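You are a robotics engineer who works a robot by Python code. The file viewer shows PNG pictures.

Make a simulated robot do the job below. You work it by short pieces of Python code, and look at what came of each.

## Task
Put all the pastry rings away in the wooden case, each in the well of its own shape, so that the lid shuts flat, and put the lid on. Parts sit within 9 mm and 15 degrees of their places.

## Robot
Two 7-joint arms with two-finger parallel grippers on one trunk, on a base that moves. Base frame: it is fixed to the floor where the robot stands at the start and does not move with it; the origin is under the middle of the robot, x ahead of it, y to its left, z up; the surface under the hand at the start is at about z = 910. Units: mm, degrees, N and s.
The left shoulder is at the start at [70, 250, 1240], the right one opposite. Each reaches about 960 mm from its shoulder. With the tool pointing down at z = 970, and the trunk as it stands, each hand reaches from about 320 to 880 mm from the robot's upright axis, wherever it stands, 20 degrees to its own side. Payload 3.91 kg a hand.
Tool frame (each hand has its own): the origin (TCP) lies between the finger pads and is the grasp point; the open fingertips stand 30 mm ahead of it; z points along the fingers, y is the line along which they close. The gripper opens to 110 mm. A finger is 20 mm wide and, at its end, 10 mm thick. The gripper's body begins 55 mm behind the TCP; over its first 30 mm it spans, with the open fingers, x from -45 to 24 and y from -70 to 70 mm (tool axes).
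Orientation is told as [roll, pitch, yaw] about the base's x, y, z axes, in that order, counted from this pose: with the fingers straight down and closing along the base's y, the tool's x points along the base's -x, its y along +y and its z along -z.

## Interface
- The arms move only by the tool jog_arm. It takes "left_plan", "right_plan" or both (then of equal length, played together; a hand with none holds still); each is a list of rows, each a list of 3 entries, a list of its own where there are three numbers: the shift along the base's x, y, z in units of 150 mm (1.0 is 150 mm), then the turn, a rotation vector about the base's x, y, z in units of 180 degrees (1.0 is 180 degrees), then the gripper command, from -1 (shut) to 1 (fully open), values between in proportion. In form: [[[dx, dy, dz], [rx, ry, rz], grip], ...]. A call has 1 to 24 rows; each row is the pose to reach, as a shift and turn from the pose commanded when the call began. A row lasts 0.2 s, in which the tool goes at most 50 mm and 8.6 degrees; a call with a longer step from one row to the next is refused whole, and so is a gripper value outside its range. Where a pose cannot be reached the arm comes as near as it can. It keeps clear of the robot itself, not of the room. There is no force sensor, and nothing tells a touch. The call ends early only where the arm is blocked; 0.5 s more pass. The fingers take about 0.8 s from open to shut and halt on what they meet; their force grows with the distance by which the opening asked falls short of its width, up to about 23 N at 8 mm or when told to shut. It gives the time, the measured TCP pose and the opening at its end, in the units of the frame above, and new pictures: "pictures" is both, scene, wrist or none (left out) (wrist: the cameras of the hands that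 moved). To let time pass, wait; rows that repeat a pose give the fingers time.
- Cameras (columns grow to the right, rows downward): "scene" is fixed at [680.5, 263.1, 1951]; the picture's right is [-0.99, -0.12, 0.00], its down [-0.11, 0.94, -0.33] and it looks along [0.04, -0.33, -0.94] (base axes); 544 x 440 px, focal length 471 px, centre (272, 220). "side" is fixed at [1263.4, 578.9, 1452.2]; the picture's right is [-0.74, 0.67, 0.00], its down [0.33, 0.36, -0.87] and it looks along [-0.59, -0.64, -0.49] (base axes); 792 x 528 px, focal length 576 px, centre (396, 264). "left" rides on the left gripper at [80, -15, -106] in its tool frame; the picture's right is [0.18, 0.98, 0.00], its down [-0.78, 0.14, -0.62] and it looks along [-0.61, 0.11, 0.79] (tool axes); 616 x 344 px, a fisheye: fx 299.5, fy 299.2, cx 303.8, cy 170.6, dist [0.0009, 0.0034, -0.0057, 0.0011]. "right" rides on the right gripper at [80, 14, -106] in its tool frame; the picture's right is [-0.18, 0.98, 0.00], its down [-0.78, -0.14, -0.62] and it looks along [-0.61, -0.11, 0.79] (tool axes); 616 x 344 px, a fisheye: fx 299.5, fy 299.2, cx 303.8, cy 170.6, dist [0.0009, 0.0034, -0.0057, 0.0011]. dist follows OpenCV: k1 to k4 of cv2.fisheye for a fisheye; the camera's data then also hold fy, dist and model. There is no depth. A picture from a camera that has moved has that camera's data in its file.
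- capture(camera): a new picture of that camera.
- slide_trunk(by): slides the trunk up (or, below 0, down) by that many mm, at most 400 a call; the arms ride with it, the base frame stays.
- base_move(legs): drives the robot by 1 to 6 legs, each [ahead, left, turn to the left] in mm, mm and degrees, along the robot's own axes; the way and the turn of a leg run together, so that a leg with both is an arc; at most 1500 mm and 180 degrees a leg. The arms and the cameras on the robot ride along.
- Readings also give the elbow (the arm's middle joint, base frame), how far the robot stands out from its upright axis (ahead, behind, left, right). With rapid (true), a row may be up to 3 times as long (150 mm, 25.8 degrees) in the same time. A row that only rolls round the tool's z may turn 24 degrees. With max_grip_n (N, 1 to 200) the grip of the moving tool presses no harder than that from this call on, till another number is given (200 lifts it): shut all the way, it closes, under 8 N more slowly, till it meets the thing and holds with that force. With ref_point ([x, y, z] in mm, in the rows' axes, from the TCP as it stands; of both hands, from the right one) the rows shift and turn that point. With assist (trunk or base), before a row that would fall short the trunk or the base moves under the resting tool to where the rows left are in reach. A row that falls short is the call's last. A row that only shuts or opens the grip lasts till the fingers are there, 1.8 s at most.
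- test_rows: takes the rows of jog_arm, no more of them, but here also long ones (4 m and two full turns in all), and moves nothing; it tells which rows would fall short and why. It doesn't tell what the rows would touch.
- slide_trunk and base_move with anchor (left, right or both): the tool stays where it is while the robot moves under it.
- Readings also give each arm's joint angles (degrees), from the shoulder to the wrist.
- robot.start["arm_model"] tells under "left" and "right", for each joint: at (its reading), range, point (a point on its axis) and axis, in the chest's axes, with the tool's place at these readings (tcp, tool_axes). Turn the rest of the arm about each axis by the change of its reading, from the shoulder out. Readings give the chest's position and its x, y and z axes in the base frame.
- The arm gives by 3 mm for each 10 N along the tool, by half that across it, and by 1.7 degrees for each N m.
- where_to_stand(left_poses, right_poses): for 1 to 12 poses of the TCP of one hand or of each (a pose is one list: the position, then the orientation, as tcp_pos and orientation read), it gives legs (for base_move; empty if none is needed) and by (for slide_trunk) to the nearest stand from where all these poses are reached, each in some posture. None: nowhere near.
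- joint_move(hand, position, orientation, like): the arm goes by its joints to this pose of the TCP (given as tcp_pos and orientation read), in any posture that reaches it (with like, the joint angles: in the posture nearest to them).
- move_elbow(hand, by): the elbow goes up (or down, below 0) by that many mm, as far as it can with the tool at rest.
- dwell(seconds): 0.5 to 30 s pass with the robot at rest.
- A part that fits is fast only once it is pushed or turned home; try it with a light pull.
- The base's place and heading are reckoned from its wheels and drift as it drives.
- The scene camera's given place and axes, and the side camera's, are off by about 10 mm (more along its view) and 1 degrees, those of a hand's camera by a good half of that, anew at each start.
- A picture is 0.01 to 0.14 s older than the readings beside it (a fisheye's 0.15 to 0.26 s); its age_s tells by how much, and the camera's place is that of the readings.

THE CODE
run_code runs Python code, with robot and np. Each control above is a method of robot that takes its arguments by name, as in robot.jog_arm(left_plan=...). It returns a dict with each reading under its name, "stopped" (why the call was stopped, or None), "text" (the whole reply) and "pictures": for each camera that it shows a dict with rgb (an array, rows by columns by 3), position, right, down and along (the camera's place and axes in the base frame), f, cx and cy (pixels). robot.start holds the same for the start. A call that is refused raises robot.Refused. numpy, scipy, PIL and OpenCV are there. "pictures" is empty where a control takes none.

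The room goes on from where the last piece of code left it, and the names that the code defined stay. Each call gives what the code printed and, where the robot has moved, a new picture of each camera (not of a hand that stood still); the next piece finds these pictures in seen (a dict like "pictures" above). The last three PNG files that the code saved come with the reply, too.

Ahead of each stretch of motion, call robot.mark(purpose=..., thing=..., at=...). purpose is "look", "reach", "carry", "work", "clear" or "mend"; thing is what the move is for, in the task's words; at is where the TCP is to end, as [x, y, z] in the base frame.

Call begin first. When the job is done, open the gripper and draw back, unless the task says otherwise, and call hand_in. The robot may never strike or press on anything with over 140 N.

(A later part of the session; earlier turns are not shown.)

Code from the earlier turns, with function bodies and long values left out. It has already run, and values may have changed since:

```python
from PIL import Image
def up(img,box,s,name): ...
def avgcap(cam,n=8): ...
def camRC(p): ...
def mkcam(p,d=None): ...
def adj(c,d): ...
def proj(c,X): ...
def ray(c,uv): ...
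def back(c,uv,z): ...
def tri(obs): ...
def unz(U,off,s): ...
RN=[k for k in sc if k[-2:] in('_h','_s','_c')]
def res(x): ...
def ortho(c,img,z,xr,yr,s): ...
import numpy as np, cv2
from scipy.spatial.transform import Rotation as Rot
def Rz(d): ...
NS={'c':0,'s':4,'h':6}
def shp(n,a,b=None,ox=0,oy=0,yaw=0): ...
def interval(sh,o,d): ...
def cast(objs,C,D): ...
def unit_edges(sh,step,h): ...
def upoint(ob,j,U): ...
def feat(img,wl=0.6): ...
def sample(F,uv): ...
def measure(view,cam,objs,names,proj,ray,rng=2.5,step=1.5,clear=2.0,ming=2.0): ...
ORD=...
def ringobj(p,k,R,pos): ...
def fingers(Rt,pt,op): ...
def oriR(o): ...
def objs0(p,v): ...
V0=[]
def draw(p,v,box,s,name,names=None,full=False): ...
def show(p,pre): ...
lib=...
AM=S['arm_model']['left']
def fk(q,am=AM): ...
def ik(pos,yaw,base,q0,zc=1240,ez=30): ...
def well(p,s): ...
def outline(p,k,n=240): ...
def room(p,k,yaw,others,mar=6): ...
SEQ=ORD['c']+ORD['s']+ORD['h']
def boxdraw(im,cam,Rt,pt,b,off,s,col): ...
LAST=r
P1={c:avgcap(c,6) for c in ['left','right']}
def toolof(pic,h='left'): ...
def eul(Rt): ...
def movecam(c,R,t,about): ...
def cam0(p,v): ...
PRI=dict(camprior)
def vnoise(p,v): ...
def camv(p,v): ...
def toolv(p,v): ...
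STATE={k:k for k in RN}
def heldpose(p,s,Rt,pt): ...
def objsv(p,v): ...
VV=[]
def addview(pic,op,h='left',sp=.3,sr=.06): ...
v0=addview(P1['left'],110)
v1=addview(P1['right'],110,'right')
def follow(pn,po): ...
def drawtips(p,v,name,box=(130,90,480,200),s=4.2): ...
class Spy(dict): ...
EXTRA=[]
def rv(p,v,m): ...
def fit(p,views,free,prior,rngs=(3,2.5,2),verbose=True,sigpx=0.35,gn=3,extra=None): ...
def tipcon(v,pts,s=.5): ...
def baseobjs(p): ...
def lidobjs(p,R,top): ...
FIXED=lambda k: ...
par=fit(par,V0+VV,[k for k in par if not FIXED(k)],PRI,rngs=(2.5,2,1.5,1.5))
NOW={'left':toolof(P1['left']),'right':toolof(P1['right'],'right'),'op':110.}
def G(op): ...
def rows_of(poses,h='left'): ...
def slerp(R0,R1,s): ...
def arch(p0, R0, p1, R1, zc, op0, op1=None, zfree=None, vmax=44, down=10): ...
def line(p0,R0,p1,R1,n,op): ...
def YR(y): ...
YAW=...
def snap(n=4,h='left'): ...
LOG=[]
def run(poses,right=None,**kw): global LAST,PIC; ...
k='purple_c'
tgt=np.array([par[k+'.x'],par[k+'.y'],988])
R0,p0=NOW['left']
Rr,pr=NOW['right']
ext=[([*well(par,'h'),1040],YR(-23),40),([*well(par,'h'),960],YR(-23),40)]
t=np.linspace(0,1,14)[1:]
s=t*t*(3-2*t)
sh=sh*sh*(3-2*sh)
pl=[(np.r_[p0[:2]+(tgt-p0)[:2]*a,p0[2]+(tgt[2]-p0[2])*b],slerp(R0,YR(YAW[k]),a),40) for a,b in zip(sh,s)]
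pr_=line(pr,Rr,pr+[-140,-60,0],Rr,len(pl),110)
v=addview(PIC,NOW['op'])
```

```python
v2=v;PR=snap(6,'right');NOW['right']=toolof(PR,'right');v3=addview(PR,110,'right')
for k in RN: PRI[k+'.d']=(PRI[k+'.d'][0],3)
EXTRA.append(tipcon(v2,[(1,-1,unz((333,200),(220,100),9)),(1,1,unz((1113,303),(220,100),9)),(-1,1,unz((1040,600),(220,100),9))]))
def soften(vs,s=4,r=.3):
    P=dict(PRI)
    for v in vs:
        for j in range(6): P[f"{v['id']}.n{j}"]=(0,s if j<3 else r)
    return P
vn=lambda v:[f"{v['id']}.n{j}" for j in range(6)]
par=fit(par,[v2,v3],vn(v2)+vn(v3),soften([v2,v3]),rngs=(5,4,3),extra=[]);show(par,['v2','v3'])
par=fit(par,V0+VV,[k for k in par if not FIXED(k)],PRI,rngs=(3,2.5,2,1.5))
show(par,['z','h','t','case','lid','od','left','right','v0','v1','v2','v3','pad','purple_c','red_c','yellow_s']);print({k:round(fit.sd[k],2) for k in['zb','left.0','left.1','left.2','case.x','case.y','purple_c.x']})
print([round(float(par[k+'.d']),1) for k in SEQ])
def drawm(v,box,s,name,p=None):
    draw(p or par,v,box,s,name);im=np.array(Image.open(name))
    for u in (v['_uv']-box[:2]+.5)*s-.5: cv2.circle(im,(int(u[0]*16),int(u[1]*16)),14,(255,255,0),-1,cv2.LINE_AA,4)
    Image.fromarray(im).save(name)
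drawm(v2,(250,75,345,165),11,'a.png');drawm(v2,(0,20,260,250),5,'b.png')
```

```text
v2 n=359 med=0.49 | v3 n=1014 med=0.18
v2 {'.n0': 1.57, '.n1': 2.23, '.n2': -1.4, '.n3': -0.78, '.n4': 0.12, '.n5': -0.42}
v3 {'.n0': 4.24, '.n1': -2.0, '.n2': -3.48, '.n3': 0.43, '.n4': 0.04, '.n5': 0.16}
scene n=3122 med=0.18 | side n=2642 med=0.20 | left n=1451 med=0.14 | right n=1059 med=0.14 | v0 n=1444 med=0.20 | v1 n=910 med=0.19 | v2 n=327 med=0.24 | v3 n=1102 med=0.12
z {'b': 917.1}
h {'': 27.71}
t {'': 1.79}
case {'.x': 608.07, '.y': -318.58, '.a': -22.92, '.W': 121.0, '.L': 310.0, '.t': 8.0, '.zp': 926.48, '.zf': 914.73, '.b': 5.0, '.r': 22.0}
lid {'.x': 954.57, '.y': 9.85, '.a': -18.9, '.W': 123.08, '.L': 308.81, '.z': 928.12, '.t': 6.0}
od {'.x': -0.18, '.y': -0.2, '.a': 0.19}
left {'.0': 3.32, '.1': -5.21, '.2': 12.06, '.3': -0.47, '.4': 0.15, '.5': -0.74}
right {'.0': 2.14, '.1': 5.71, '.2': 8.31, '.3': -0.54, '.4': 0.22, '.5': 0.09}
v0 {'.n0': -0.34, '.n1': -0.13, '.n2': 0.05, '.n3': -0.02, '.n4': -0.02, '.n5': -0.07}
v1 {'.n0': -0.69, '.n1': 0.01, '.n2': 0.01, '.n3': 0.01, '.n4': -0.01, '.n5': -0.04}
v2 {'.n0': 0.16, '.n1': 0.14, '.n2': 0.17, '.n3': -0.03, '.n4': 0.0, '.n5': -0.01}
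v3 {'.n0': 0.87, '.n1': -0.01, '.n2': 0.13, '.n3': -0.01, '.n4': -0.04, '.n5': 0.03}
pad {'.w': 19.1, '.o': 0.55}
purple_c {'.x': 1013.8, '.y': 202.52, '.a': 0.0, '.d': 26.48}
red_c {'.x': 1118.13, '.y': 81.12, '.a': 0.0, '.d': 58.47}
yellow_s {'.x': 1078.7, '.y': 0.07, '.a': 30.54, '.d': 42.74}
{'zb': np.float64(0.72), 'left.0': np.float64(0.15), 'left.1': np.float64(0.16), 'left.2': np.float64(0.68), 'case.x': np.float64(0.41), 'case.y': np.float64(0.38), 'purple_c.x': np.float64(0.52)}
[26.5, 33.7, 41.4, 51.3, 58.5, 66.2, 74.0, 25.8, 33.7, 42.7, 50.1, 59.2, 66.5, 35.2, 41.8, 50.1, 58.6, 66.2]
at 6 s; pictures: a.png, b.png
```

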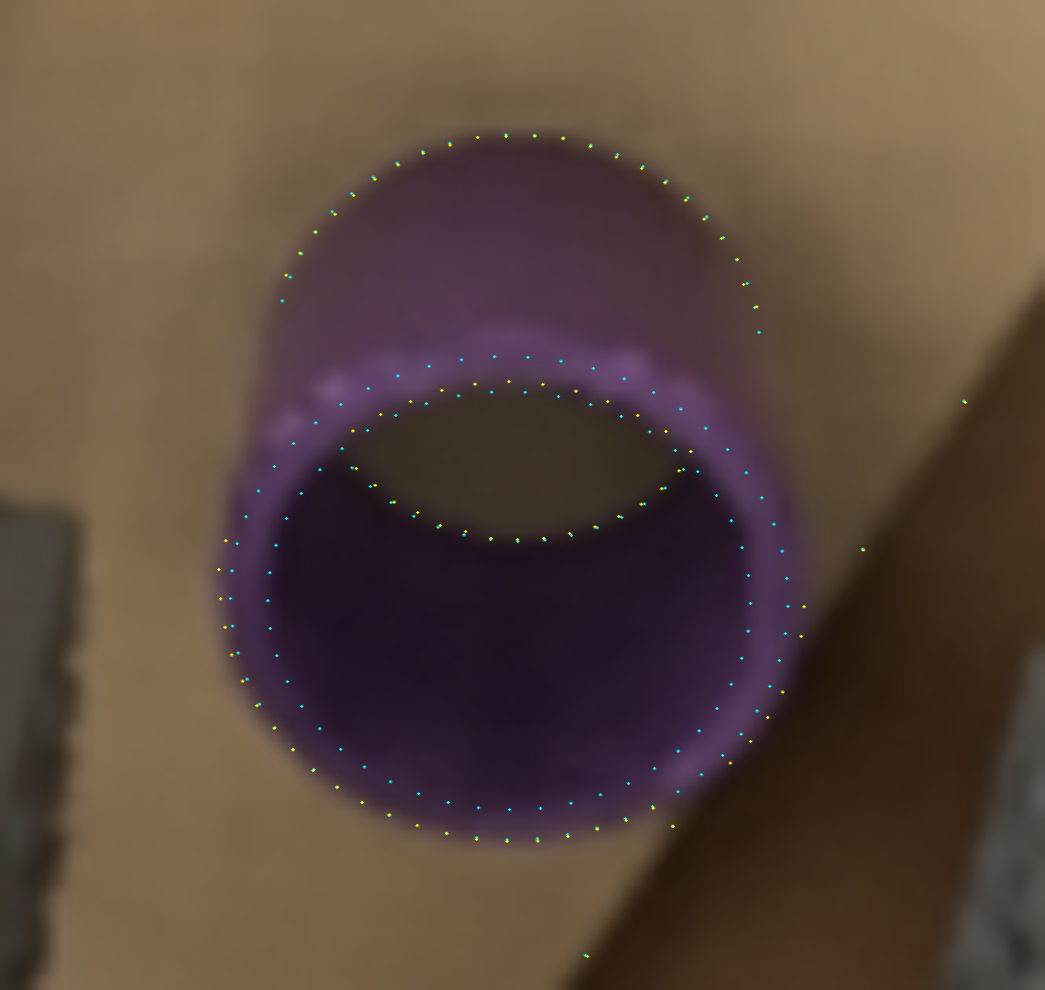

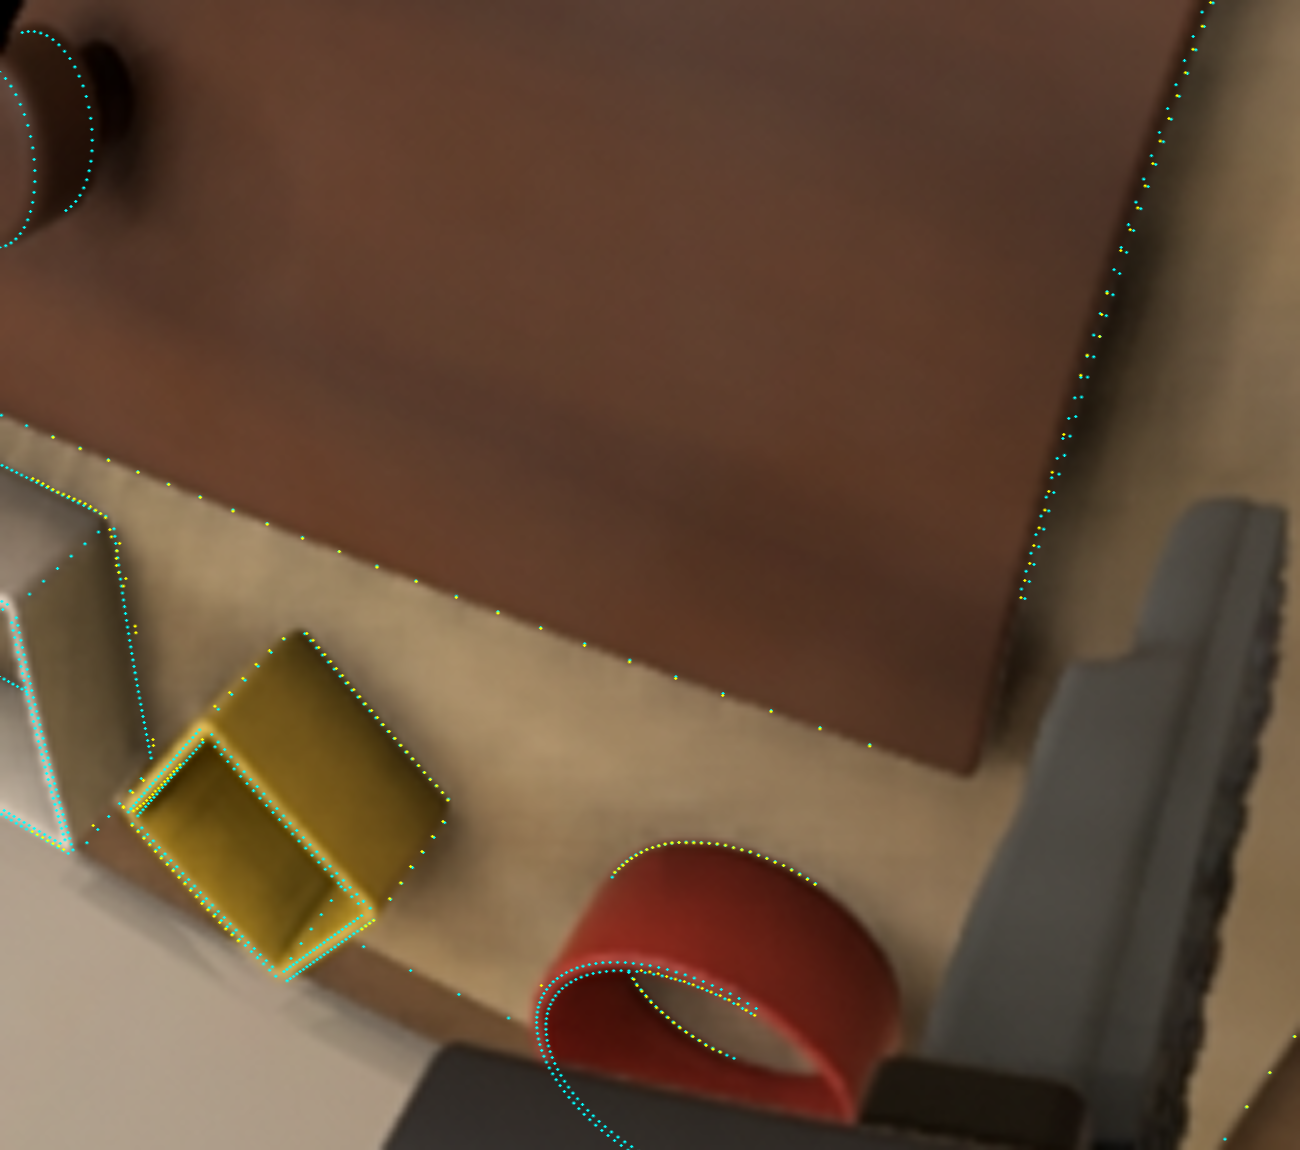

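```python
lib=lib.replace("""def upoint(ob,j,U):
    n,a,b,ox,oy,yw=ob['sh'][j]
    L=(U*[a,b,ob['h']])@Rz(yw).T+[ox,oy,0]""","""def upoint(ob,j,U,bead=True):
    n,a,b,ox,oy,yw=ob['sh'][j]
    L=U*[a,b,ob['h']]
    if bead and 'bead' in ob: L[:,:2]+=U[:,:2]*(U[:,2:]>.99)*ob['bead'][j]
    L=L@Rz(yw).T+[ox,oy,0]""")
lib=lib.replace("X=upoint(ob,j,U);uv=proj(cam,X);t=proj(cam,upoint(ob,j,U+1e-3*T))-uv","X=upoint(ob,j,U,False);uv=proj(cam,upoint(ob,j,U));t=proj(cam,upoint(ob,j,U+1e-3*T))-uv")
lib=lib.replace("ray(cam,(uv[:,None]+offs","ray(cam,(proj(cam,X)[:,None]+offs")
open('lib.py','w').write(lib); exec(lib)
def ringobj(p,k,R,pos):
    n=NS[k[-1]];d=p[k+'.d']/2
    return dict(R=R,p=pos,h=p['h'],sh=[shp(n,d),shp(n,d-p['t'])],bead=(p['e.o'],p['e.i']))
par.update({'e.o':.4,'e.i':0});PRI.update({'e.o':(.4,.5),'e.i':(0,.5)})
for v in V0: v['w']=.25 if v['c'] in('scene','side') else .5
v0['w']=.6;v1['w']=.3;v3['w']=.3;v2['w']=2
for v in(v1,v3): PRI.update(soften([v],1,.1))
par=fit(par,V0+VV,[k for k in par if not FIXED(k)],PRI,rngs=(2,2,1.5))
show(par,['z','h','t','e.','case','lid','od','left','right','v0','v1','v2','v3','pad','purple_c','red_c','yellow_s']);print({k:round(fit.sd[k],2) for k in['zb','left.0','left.1','left.2','case.x','case.y','purple_c.x']})
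print([round(float(par[k+'.d']),1) for k in SEQ])
drawm(v2,(250,75,345,165),11,'a.png')
```

```text
scene n=2994 med=0.18 | side n=2623 med=0.17 | left n=1438 med=0.13 | right n=1050 med=0.14 | v0 n=1452 med=0.17 | v1 n=915 med=0.19 | v2 n=315 med=0.13 | v3 n=1112 med=0.11
z {'b': 917.24}
h {'': 27.56}
t {'': 1.19}
e. {'o': 0.94, 'i': -0.54}
case {'.x': 608.06, '.y': -318.48, '.a': -22.89, '.W': 121.0, '.L': 310.0, '.t': 8.0, '.zp': 927.13, '.zf': 915.4, '.b': 5.0, '.r': 22.0}
lid {'.x': 953.88, '.y': 9.88, '.a': -18.92, '.W': 122.97, '.L': 308.11, '.z': 928.87, '.t': 6.0}
od {'.x': 0.0, '.y': -0.38, '.a': 0.22}
left {'.0': 3.34, '.1': -5.02, '.2': 11.66, '.3': -0.53, '.4': 0.15, '.5': -0.73}
right {'.0': 2.19, '.1': 5.75, '.2': 8.43, '.3': -0.57, '.4': 0.19, '.5': 0.11}
v0 {'.n0': -0.21, '.n1': -0.11, '.n2': -0.02, '.n3': -0.03, '.n4': -0.0, '.n5': -0.06}
v1 {'.n0': -0.7, '.n1': 0.34, '.n2': -0.01, '.n3': -0.01, '.n4': -0.03, '.n5': -0.05}
v2 {'.n0': 0.11, '.n1': 0.07, '.n2': -0.03, '.n3': 0.01, '.n4': 0.05, '.n5': 0.03}
v3 {'.n0': 1.79, '.n1': 0.1, '.n2': 0.12, '.n3': -0.01, '.n4': -0.0, '.n5': 0.06}
pad {'.w': 19.14, '.o': 0.63}
purple_c {'.x': 1012.96, '.y': 202.59, '.a': 0.0, '.d': 25.85}
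red_c {'.x': 1117.26, '.y': 81.23, '.a': 0.0, '.d': 57.56}
yellow_s {'.x': 1077.69, '.y': 0.26, '.a': 29.92, '.d': 42.35}
{'zb': np.float64(0.77), 'left.0': np.float64(0.17), 'left.1': np.float64(0.18), 'left.2': np.float64(0.7), 'case.x': np.float64(0.52), 'case.y': np.float64(0.55), 'purple_c.x': np.float64(0.54)}
[25.8, 33.4, 40.7, 50.3, 57.6, 65.5, 73.2, 25.5, 33.1, 42.3, 49.4, 58.3, 65.8, 34.6, 41.0, 49.4, 57.8, 65.4]
at 6 s; pictures: a.png
```

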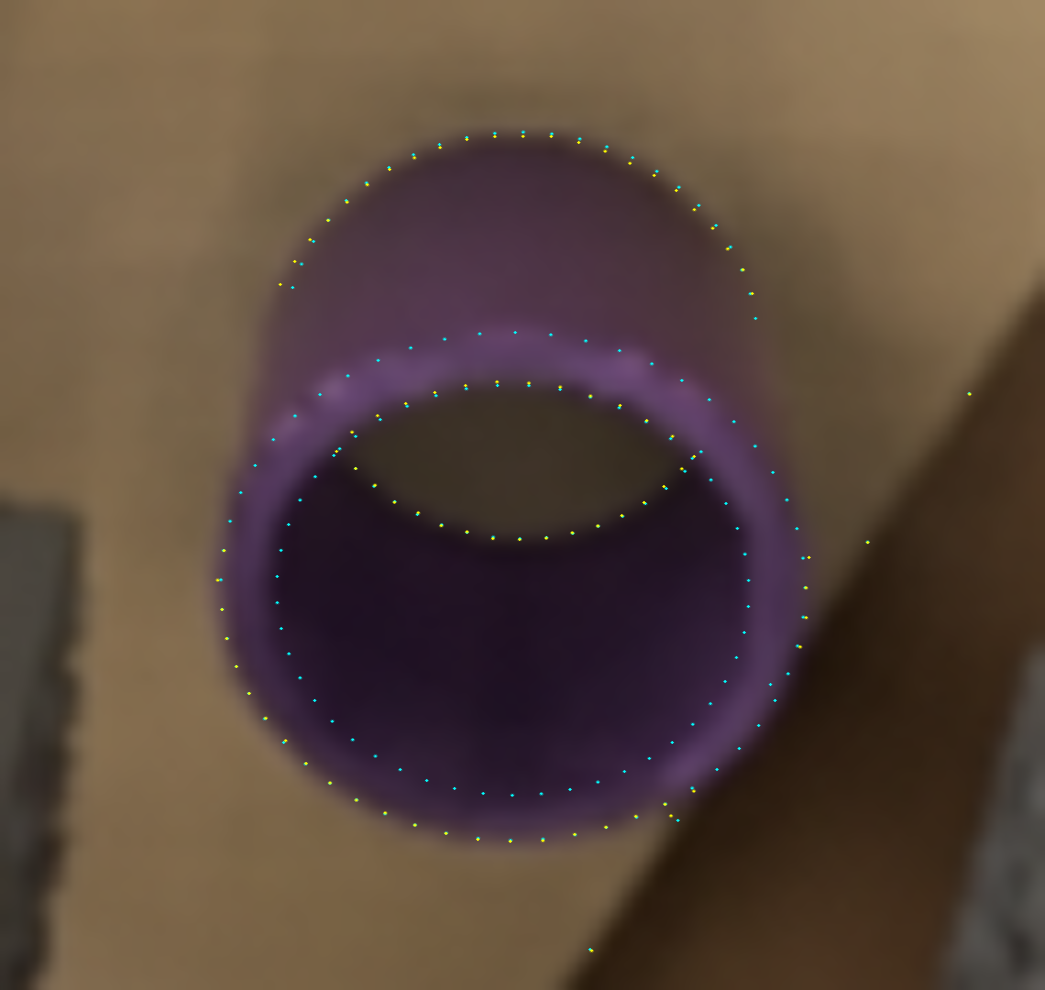

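```python
NAME={k:k.split('_')[0]+{'c':' round','s':' square','h':' hexagonal'}[k[-1]]+' pastry ring' for k in RN}
def grasp(k,v,depth=12.5,yaw=None):
    Rt,pt=toolv(par,v);s=STATE[k]
    # aim in the frame of this view, so the arm's own small errors drop out
    want=np.array([par[s+'.x'],par[s+'.y'],par['zb']+par['h']-depth+30]);R0,p0=NOW['left'];y0=eul(Rt)[2]
    n=NS[k[-1]]
    if yaw is None: yaw=y0 if n==0 else y0+((par[s+'.a']-90-y0+180/n)%(360/n)-180/n)
    tgt=p0+(want-pt);R1=YR(yaw)@Rt.T@R0;op=NOW['cmd'];print('step',np.round(want-pt,2),round(yaw-y0,2))
    pl=line(p0,R0,tgt,R1,3,op)
    pl=[(np.r_[(p0+(tgt-p0)*f)[:2],p[2]],slerp(R0,R1,f),o) for (p,R,o),f in zip(pl,(.7,1,1))]
    NOW['cmd']=PRI[k+'.d'][0]-5
    robot.mark(purpose='reach',thing=NAME[k],at=tgt.round().tolist())
    run(pl+[(tgt,R1,op),(tgt,R1,NOW['cmd'])])
    hs=k+'@h';STATE[k]=hs
    zrel=par['zb']+par['h']/2-want[2];a=(par[s+'.a']-yaw) if n else 0
    for nm,val,sd in(('x',0,1.5),('y',0,.6),('z',zrel,.7),('a',a,1),('rx',0,.5),('ry',0,1)): par[f'{hs}.{nm}']=val;PRI[f'{hs}.{nm}']=(val,sd)
    return addview(PIC,NOW['op'])
NOW['cmd']=40
v4=grasp('purple_c',v2)
hp=lambda k:[f'{k}@h.{n}' for n in('x','y','z','rx','ry')+(('a',) if k[-1]!='c' else ())]
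par=fit(par,[v4],vn(v4)+hp('purple_c'),PRI,rngs=(3,2,1.5),extra=[]);show(par,['v4','purple_c@h'])
drawm(v4,(230,70,370,190),9,'a.png')
```

```text
step [ -1.3   -0.99 -25.22] 0.0
rows 5 t 7.9 stopped None | at [1011.8  203.3  964.4] miss [-1.02  0.73  2.07] [0.07 0.06 0.16] open 27.2 elbow [769.0, 482.2, 1204.1] q [79.4, 62.5, -88.1, 89.0, -94.8, 82.4, -133.0]
v4 n=209 med=0.15
v4 {'.n0': 0.07, '.n1': 0.27, '.n2': -0.25, '.n3': 0.04, '.n4': 0.01, '.n5': -0.01}
purple_c@h {'.x': 0.24, '.y': 0.16, '.z': -32.13, '.a': 0.0, '.rx': 0.02, '.ry': -0.3}
at 8 s; pictures: scene, left, side, a.png
```

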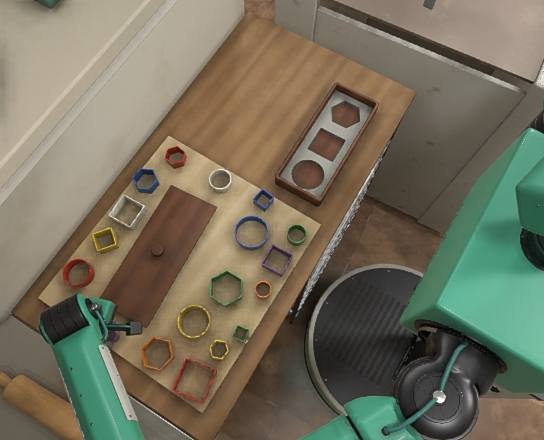

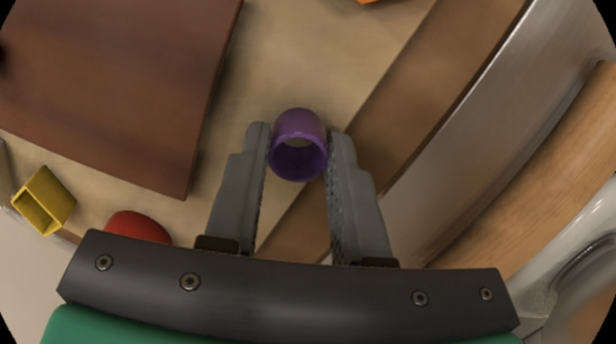

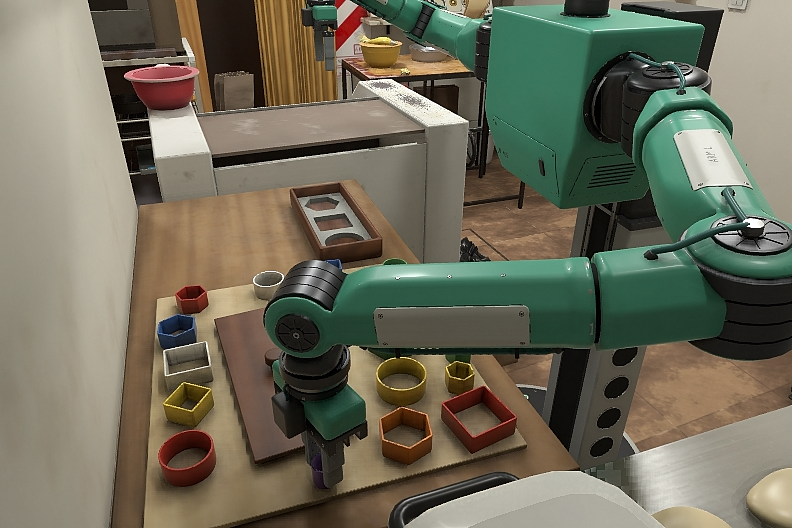

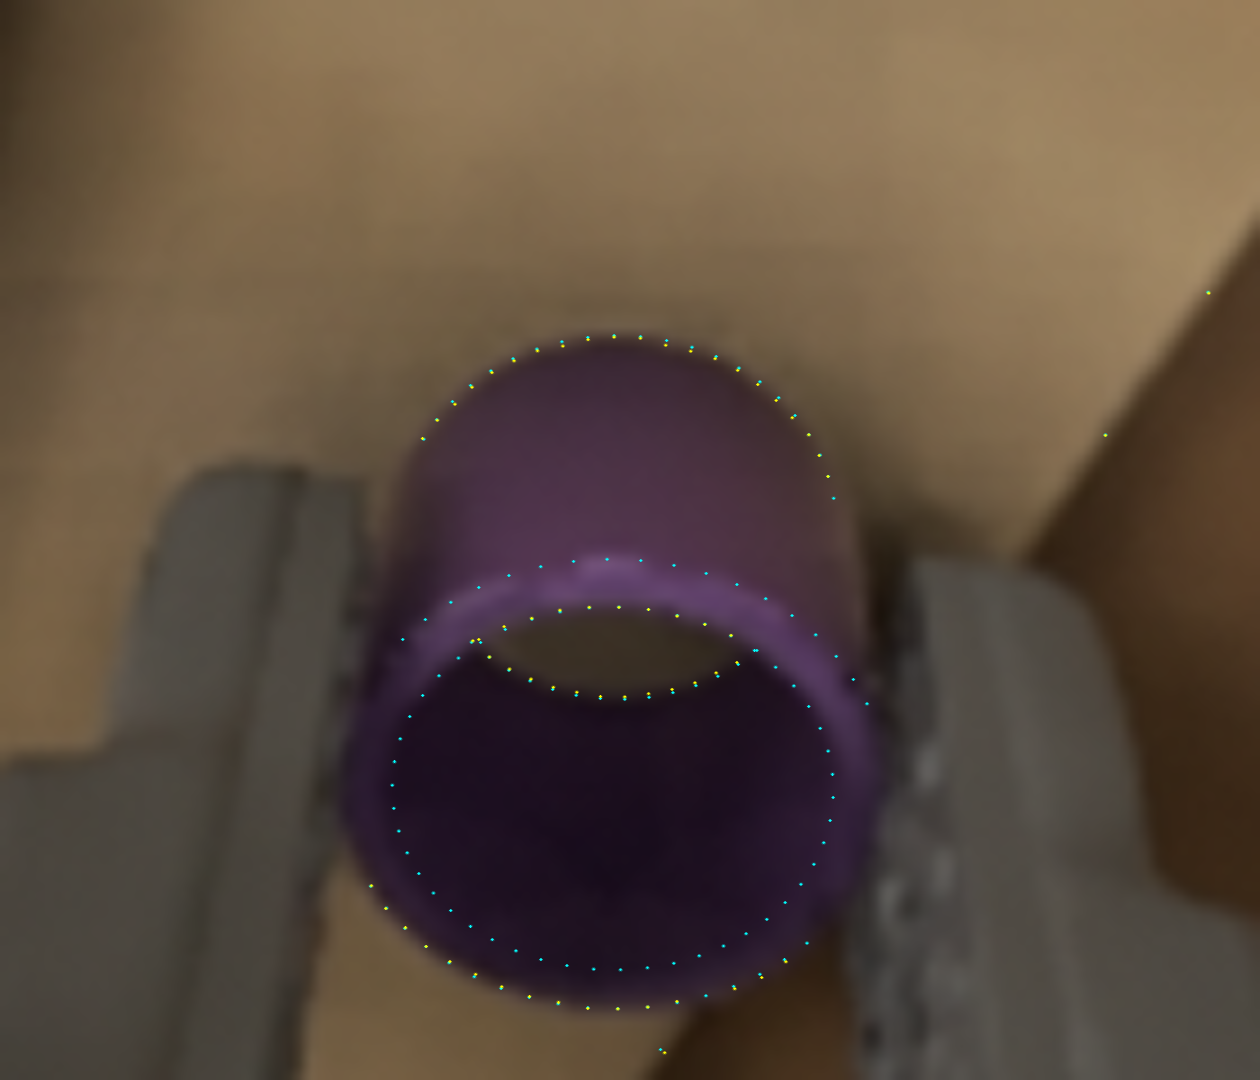

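```python
for Rt,pt,a,b in LOG: print(np.round(pt,2),np.round(eul(Rt),2),a,b)
for vv in(v2,v4):
    q=fit(par,[vv],vn(vv)+(hp('purple_c') if vv is v4 else []),soften([vv],3,.15),rngs=(2,1.5),extra=[]);show(q,[vv['id'],'purple_c@h']);print({k:round(x,2) for k,x in fit.sd.items()})
    print(np.round(toolv(q,vv)[1],2),{e['k'] for e in vv['_M']})
drawm(v4,(0,0,450,260),3,'a.png')
```

```text
[1014.15  203.51  987.55] [ 0.05 -0.09 -5.04] [1014.4, 204.2, 986.9] [0.0, 0.0, -5.0]
[1011.82  203.25  964.39] [ 0.06  0.02 -4.88] [1011.6, 204.3, 963.0] [0.1, 0.1, -5.0]
v2 n=314 med=0.12
v2 {'.n0': 0.12, '.n1': 0.08, '.n2': 0.07, '.n3': 0.01, '.n4': 0.11, '.n5': 0.04}
purple_c@h {'.x': 0.24, '.y': 0.16, '.z': -32.13, '.a': 0.0, '.rx': 0.02, '.ry': -0.3}
{'v2.n0': np.float64(0.13), 'v2.n1': np.float64(0.08), 'v2.n2': np.float64(0.23), 'v2.n3': np.float64(0.05), 'v2.n4': np.float64(0.06), 'v2.n5': np.float64(0.04)}
[1014.27  203.58  987.62] {'white_s', 'lid', 'purple_c', 'red_c', 'yellow_s', 'brd'}
v4 n=210 med=0.14
v4 {'.n0': 0.48, '.n1': 0.21, '.n2': -0.61, '.n3': -0.0, '.n4': 0.0, '.n5': -0.07}
purple_c@h {'.x': 0.24, '.y': 0.16, '.z': -32.13, '.a': 0.0, '.rx': 0.02, '.ry': -0.3}
{'v4.n0': np.float64(0.54), 'v4.n1': np.float64(0.24), 'v4.n2': np.float64(0.46), 'v4.n3': np.float64(0.1), 'v4.n4': np.float64(0.12), 'v4.n5': np.float64(0.09), 'purple_c@h.x': np.float64(0.26), 'purple_c@h.y': np.float64(0.11), 'purple_c@h.z': np.float64(0.4), 'purple_c@h.rx': np.float64(0.37), 'purple_c@h.ry': np.float64(0.27)}
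[1012.3   203.47  963.79] {'white_s', 'lid', 'purple_c', 'red_c', 'yellow_s', 'brd'}
at 8 s; pictures: a.png
```

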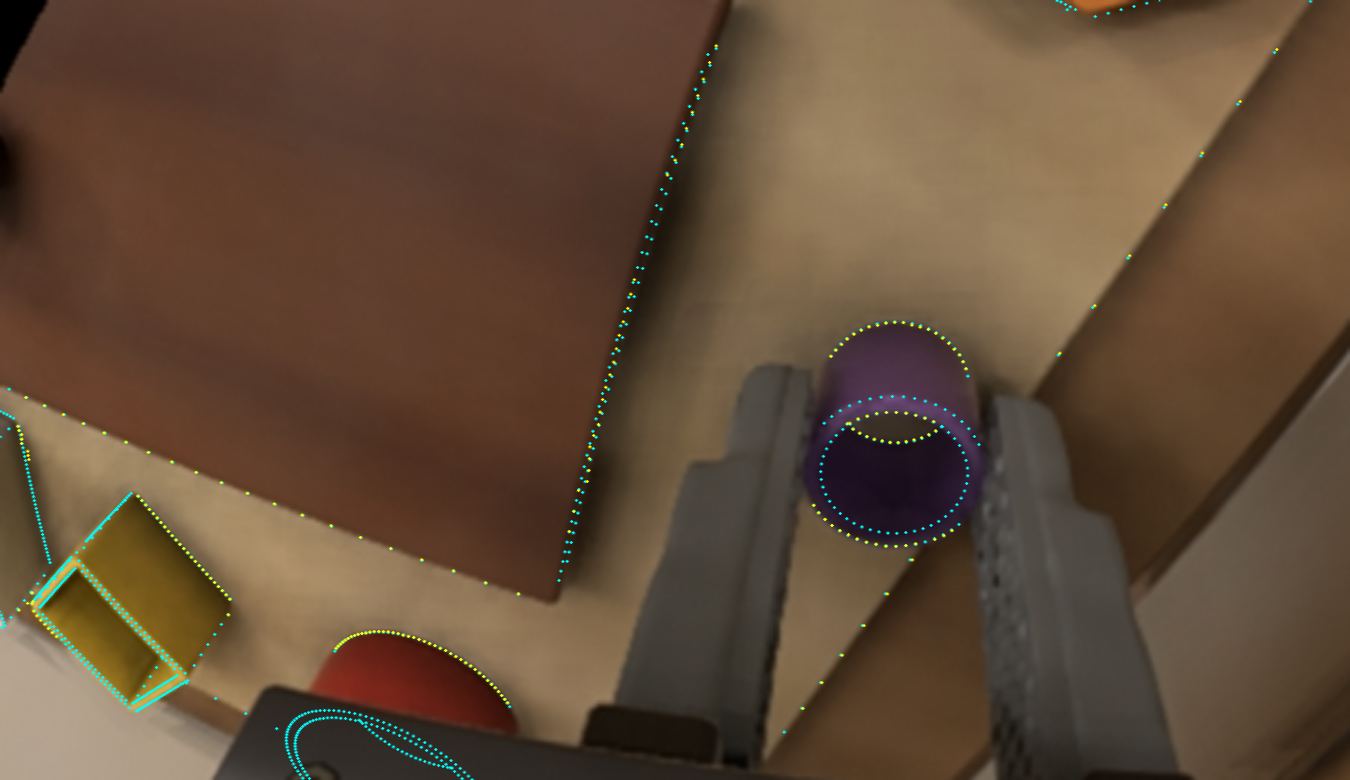

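```python
def held(k,v,p=None):
    p=p or par;Rt,pt=toolv(p,v);R,c=heldpose(p,k+'@h',Rt,pt);return R,c
def wellyaw(s): return par['case.a']+{'c':0,'s':par['ws.a'],'h':par['wh.a']}[s]
def carry(k,v,yaw,gap,aim=None):
    s=k[-1];hs=k+'@h';R0,p0=NOW['left'];n=NS[s]
    if n: y=wellyaw(s)-par[hs+'.a'];yaw=yaw+((y-yaw+180/n)%(360/n)-180/n)
    R1=YR(yaw);R,c=heldpose(par,hs,R1,np.zeros(3));bot=c-R[:,2]*par['h']/2
    aim=well(par,s) if aim is None else aim
    tgt=np.r_[aim,par['case.zf']+par['h']+gap]-bot+BIAS[s]
    pl=arch(p0,R0,tgt,R1,1022,NOW['cmd'],zfree=p0[2]+38,down=14)
    robot.mark(purpose='carry',thing=NAME[k],at=(tgt-[0,0,par['h']+gap]).round().tolist())
    run(pl);return addview(PIC,NOW['op'])
BIAS={s:np.zeros(3) for s in 'csh'}
par=fit(par,[v4],vn(v4)+hp('purple_c'),soften([v4],.7,.1),rngs=(1.5,),extra=[])
v5=carry('purple_c',v4,-15,5)
draw(par,v5,(60,0,560,250),2.8,'a.png')
```

```text
v4 n=210 med=0.13
rows 18 t 12.0 stopped None | at [ 646.3 -228.8  992.9] miss [ 0.53 -0.38 -0.97] [-0.01 -0.06  0.01] open 27.1 elbow [807.2, 108.9, 1183.5] q [81.6, 6.4, -89.9, 101.0, -98.5, 90.7, -75.3]
at 12 s; pictures: scene, left, side, a.png
```

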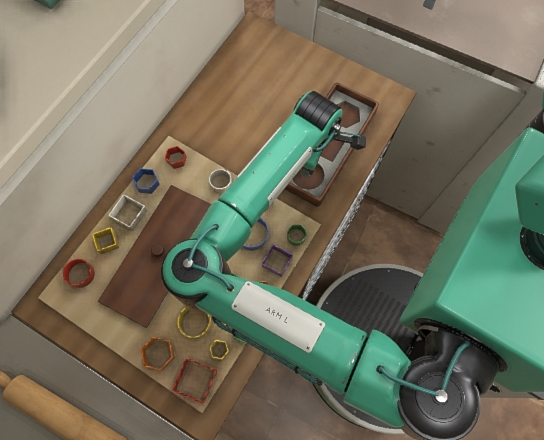

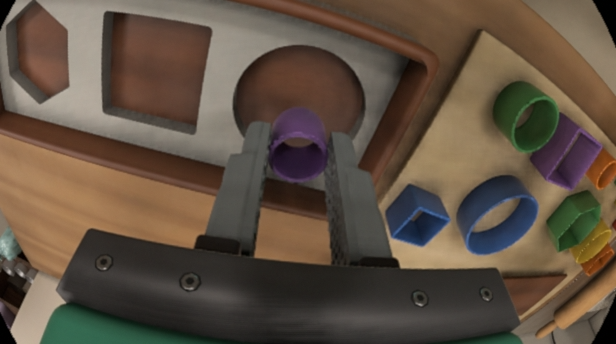

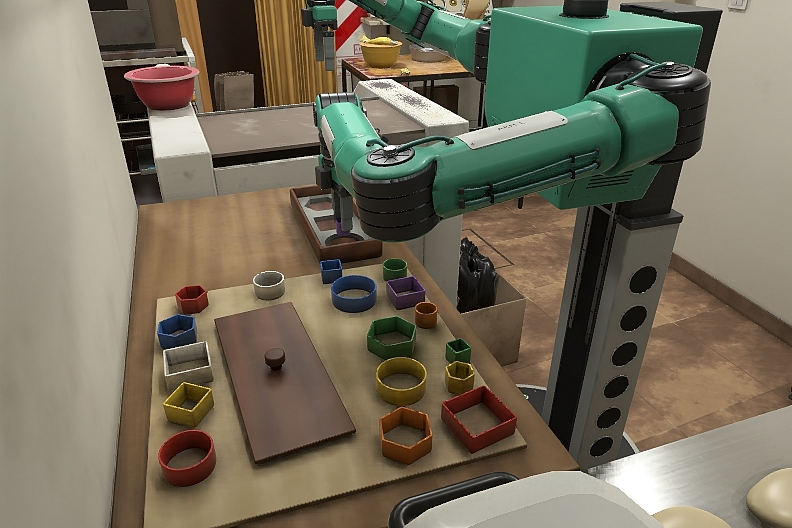

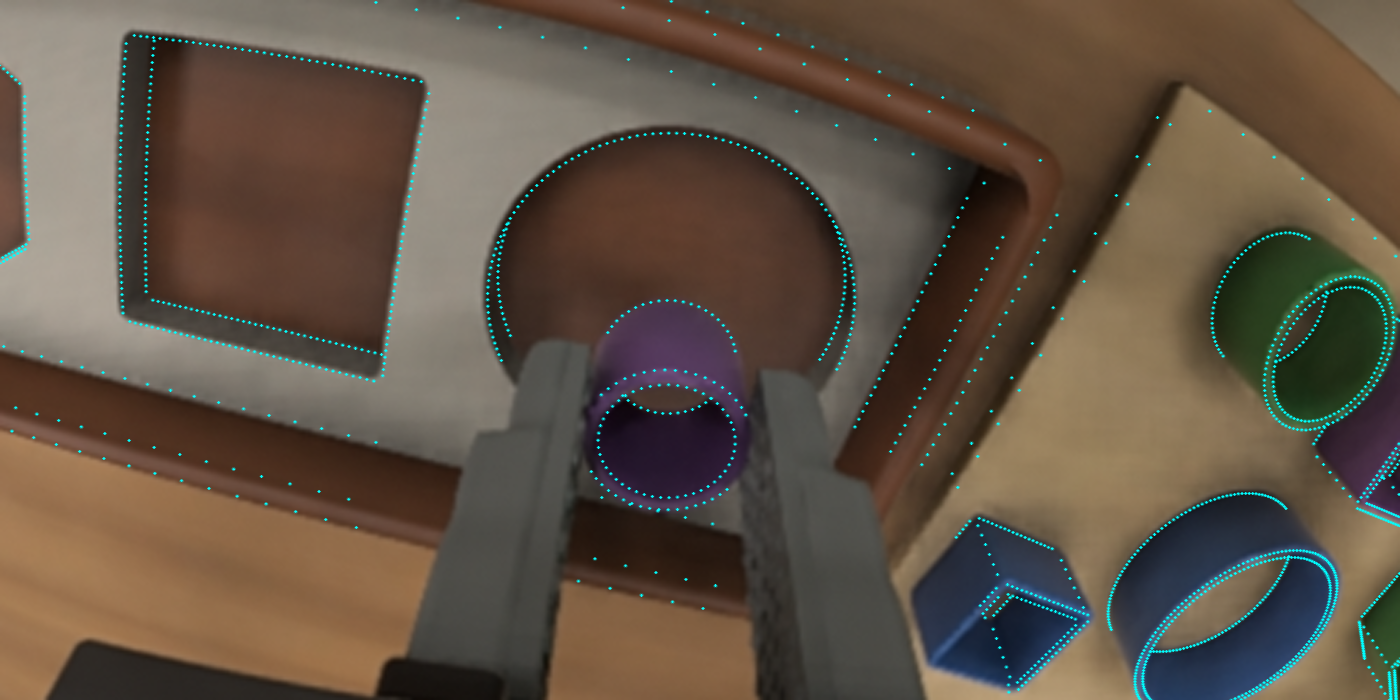

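```python
for vv in(v0,v2,v4,v5): PRI.update(soften([vv],.6,.08))
v5['w']=2;v4['w']=1
par=fit(par,[v5],vn(v5),soften([v5],3,.3),rngs=(4,3),extra=[])
par=fit(par,V0+VV,[k for k in par if not FIXED(k)],PRI,rngs=(2.5,2,1.5))
show(par,['z','h','t','e.','case','wc','ws','wh.','left','v0','v2','v4','v5','pad','purple_c@h']);print({k:round(fit.sd[k],2) for k in['zb','left.0','left.1','left.2','case.x','case.y','case.zf']})
print([round(float(par[k+'.d']),1) for k in SEQ])
drawm(v5,(0,0,380,200),3.8,'a.png');drawm(v5,(370,60,616,280),5,'b.png')
```

```text
v5 n=1386 med=0.22
scene n=3066 med=0.19 | side n=2632 med=0.18 | left n=1467 med=0.16 | right n=1070 med=0.16 | v0 n=1455 med=0.17 | v1 n=916 med=0.18 | v2 n=314 med=0.13 | v3 n=1111 med=0.14 | v4 n=209 med=0.12 | v5 n=1389 med=0.09
z {'b': 917.53}
h {'': 27.54}
t {'': 1.33}
e. {'o': 0.93, 'i': -0.34}
case {'.x': 607.33, '.y': -318.51, '.a': -22.87, '.W': 121.0, '.L': 310.0, '.t': 8.0, '.zp': 927.66, '.zf': 915.77, '.b': 5.0, '.r': 22.0}
wc {'.y': 97.78, '.x': 0.05, '.d': 78.3}
ws {'.y': 4.0, '.x': 0.0, '.d': 70.49, '.a': -0.1}
wh. {'y': -95.83, 'x': -0.05, 'd': 70.54, 'a': 29.87}
left {'.0': 3.48, '.1': -5.02, '.2': 11.4, '.3': -0.52, '.4': 0.2, '.5': -0.74}
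v0 {'.n0': -0.85, '.n1': -0.28, '.n2': 0.06, '.n3': -0.01, '.n4': -0.03, '.n5': -0.04}
v2 {'.n0': -0.08, '.n1': -0.06, '.n2': -0.03, '.n3': 0.01, '.n4': 0.09, '.n5': 0.04}
v4 {'.n0': 0.02, '.n1': 0.1, '.n2': -0.43, '.n3': 0.03, '.n4': 0.01, '.n5': -0.02}
v5 {'.n0': 0.83, '.n1': 0.11, '.n2': -0.34, '.n3': -0.03, '.n4': 0.08, '.n5': -0.06}
pad {'.w': 19.17, '.o': 0.71}
purple_c@h {'.x': -0.04, '.y': 0.1, '.z': -31.68, '.a': 0.0, '.rx': -0.13, '.ry': -0.28}
{'zb': np.float64(0.58), 'left.0': np.float64(0.16), 'left.1': np.float64(0.17), 'left.2': np.float64(0.55), 'case.x': np.float64(0.46), 'case.y': np.float64(0.44), 'case.zf': np.float64(0.61)}
[25.8, 34.0, 41.9, 50.3, 57.7, 65.6, 73.4, 25.6, 33.5, 42.4, 49.9, 58.3, 65.9, 34.7, 41.0, 49.5, 58.1, 65.6]
at 12 s; pictures: a.png, b.png
```

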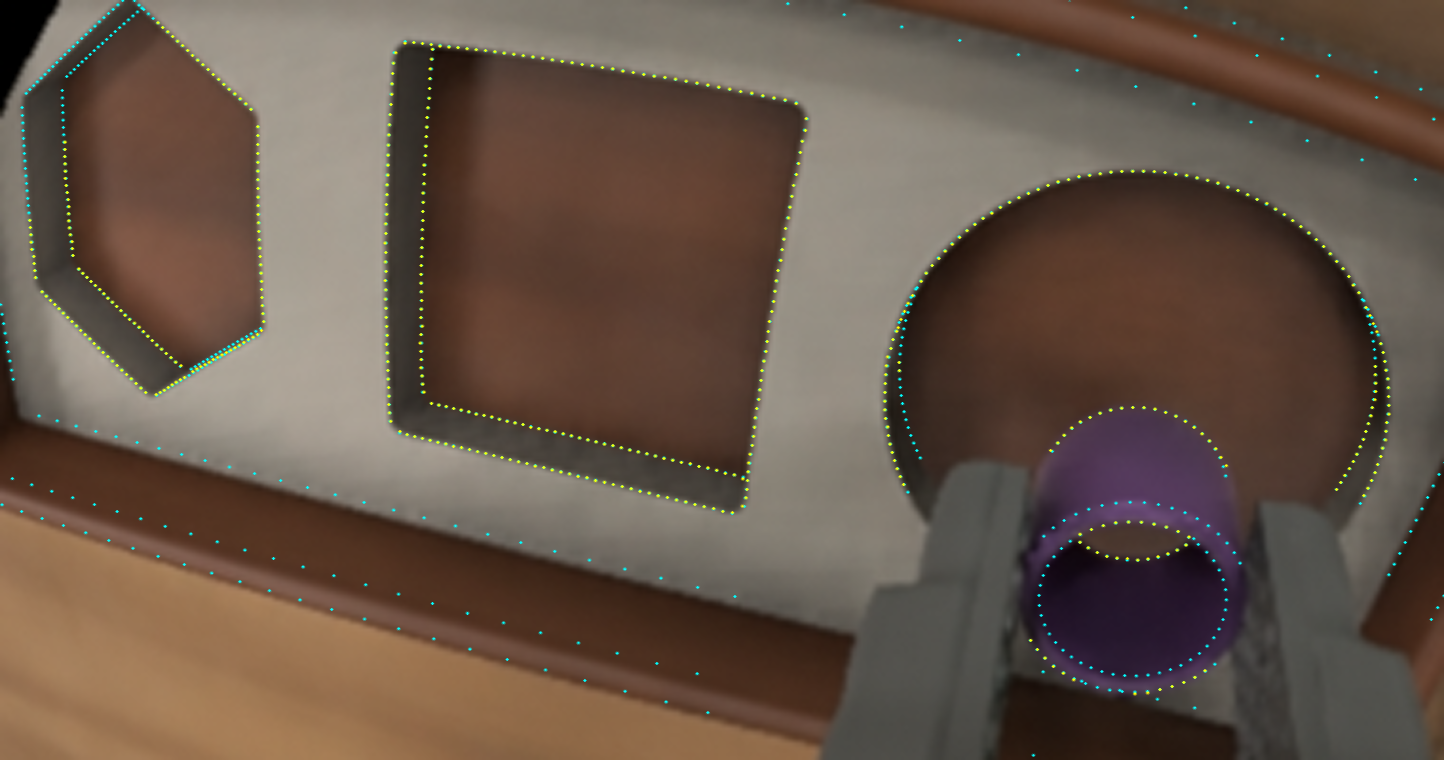

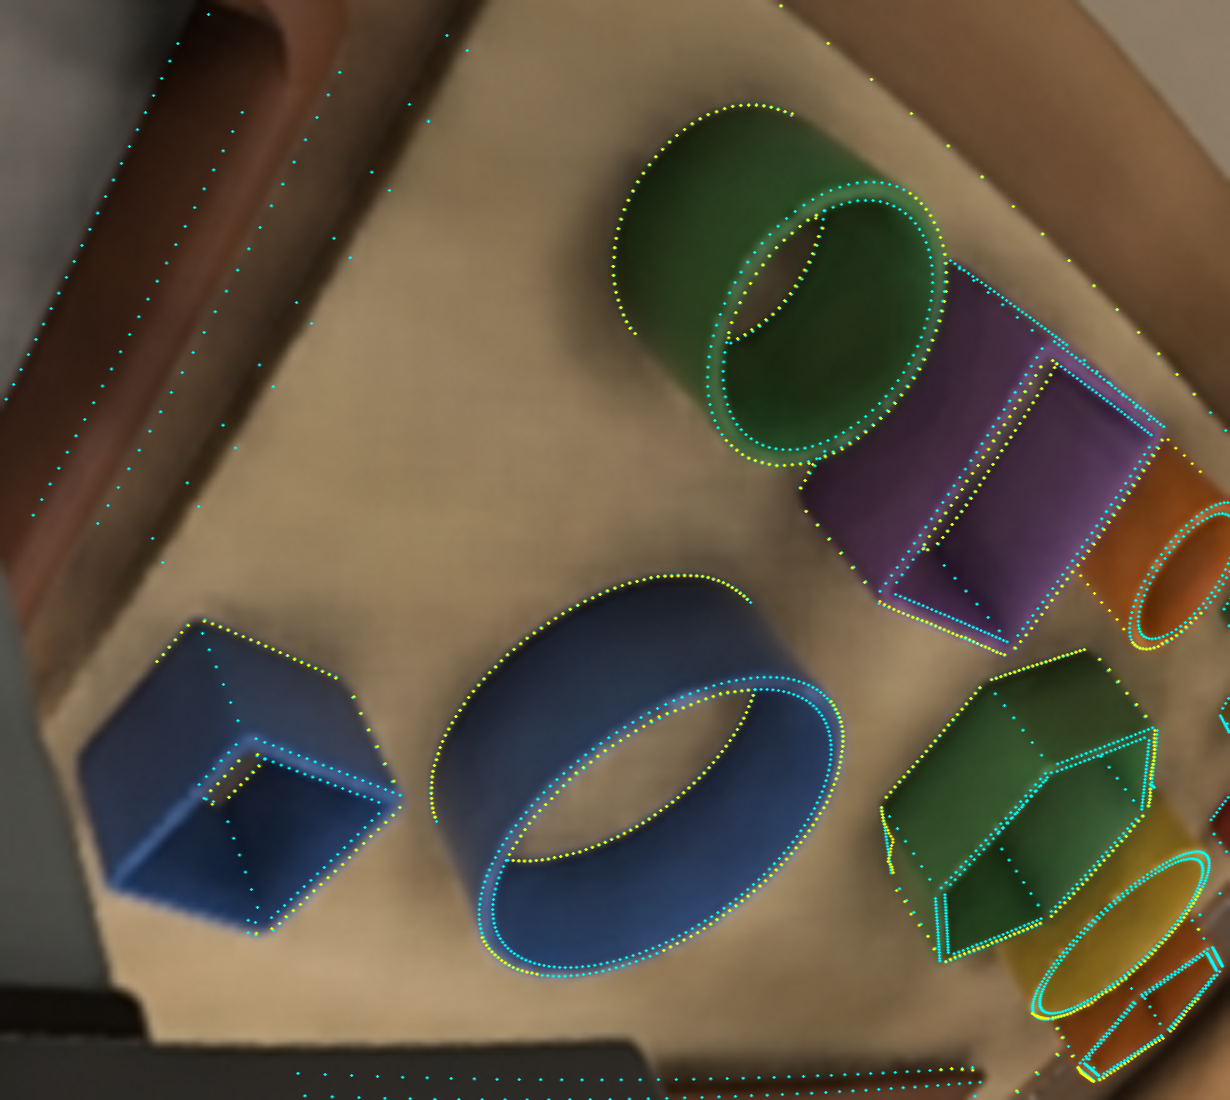

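```python
for s_,ks in ORD.items():
    for i,k in enumerate(ks): PRI[k+'.d']=(26+8*(i+(s_=='h')),.2)
par.update({'case.W':122,'case.t':6,'case.L':309})
def inner(k):
    i=ORD[k[-1]].index(k);return ORD[k[-1]][i-1] if i else None
def offs(k,v):
    R,c=held(k,v);bot=c-R[:,2]*par['h']/2;s=k[-1];n=NS[s];w=well(par,s);ya=np.degrees(np.arctan2(R[1,0],R[0,0]));wrap=lambda a:((a+180/n)%(360/n)-180/n) if n else 0
    d=dict(bot=bot,R=R,well=w-bot[:2],wa=wrap(wellyaw(s)-ya),z=bot[2]-par['case.zf'],tilt=np.degrees(R[:2,2]))
    if inner(k):
        st=STATE[inner(k)];d['inn']=np.array([par[st+'.x'],par[st+'.y']])-bot[:2];d['ia']=wrap(par[st+'.a']-ya)
    print(k,{a:np.round(b,2) for a,b in d.items() if a not in('R','bot')});return d
def release_state(k,xy,a):
    ps=k+'@p';STATE[k]=ps
    for nm,val,sd in(('x',xy[0],2),('y',xy[1],2),('a',a,3)): par[f'{ps}.{nm}']=val;PRI[f'{ps}.{nm}']=(val,sd)
pp=lambda k:[f'{STATE[k]}.{n}' for n in ('x','y')+(('a',) if k[-1]!='c' else ())]
k='purple_c';d=offs(k,v5);R0,p0=NOW['left'];tgt=p0+np.r_[d['well'],-d['z']+.3];op=NOW['cmd']
pl=[(np.r_[p0[:2]+d['well']*a,p0[2]+(tgt[2]-p0[2])*b],R0,op) for a,b in[(1,.1),(1,.4),(1,.75),(1,.95),(1,1),(1,1)]]
NOW['cmd']=PRI[k+'.d'][0]+9
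robot.mark(purpose='carry',thing=NAME[k],at=tgt.round().tolist())
run(pl+[(tgt,R0,NOW['cmd'])])
release_state(k,well(par,'c'),0);v6=addview(PIC,NOW['op'],sp=.7,sr=.08);v6['w']=2
par=fit(par,[v6],vn(v6)+pp(k),PRI,rngs=(3,2,1.5),extra=[]);show(par,['v6']);print('ring off centre',np.round([par[k+'@p.x'],par[k+'@p.y']]-well(par,'c'),2),'true step',np.round(toolv(par,v6)[1]-toolv(par,v5)[1],2),'asked',np.round(tgt-p0,2))
drawm(v6,(0,0,460,230),3,'a.png')
```

```text
purple_c {'well': array([-1.82,  0.22]), 'wa': np.int64(0), 'z': np.float64(31.33), 'tilt': array([-0.22,  0.23])}
rows 7 t 14.4 stopped None | at [ 644.6 -226.9  961.4] miss [ 0.13  1.64 -0.5 ] [-0.14  0.11  0.02] open 35.2 elbow [805.0, 112.7, 1166.1] q [79.4, 6.4, -92.1, 100.3, -101.2, 88.4, -75.6]
v6 n=1048 med=0.10
v6 {'.n0': 0.72, '.n1': -2.83, '.n2': 0.17, '.n3': -0.11, '.n4': -0.0, '.n5': -0.11}
ring off centre [ 0.53 -1.75] true step [ -1.8   -1.08 -31.02] asked [ -1.82   0.22 -31.03]
at 14 s; pictures: scene, left, side, a.png
```

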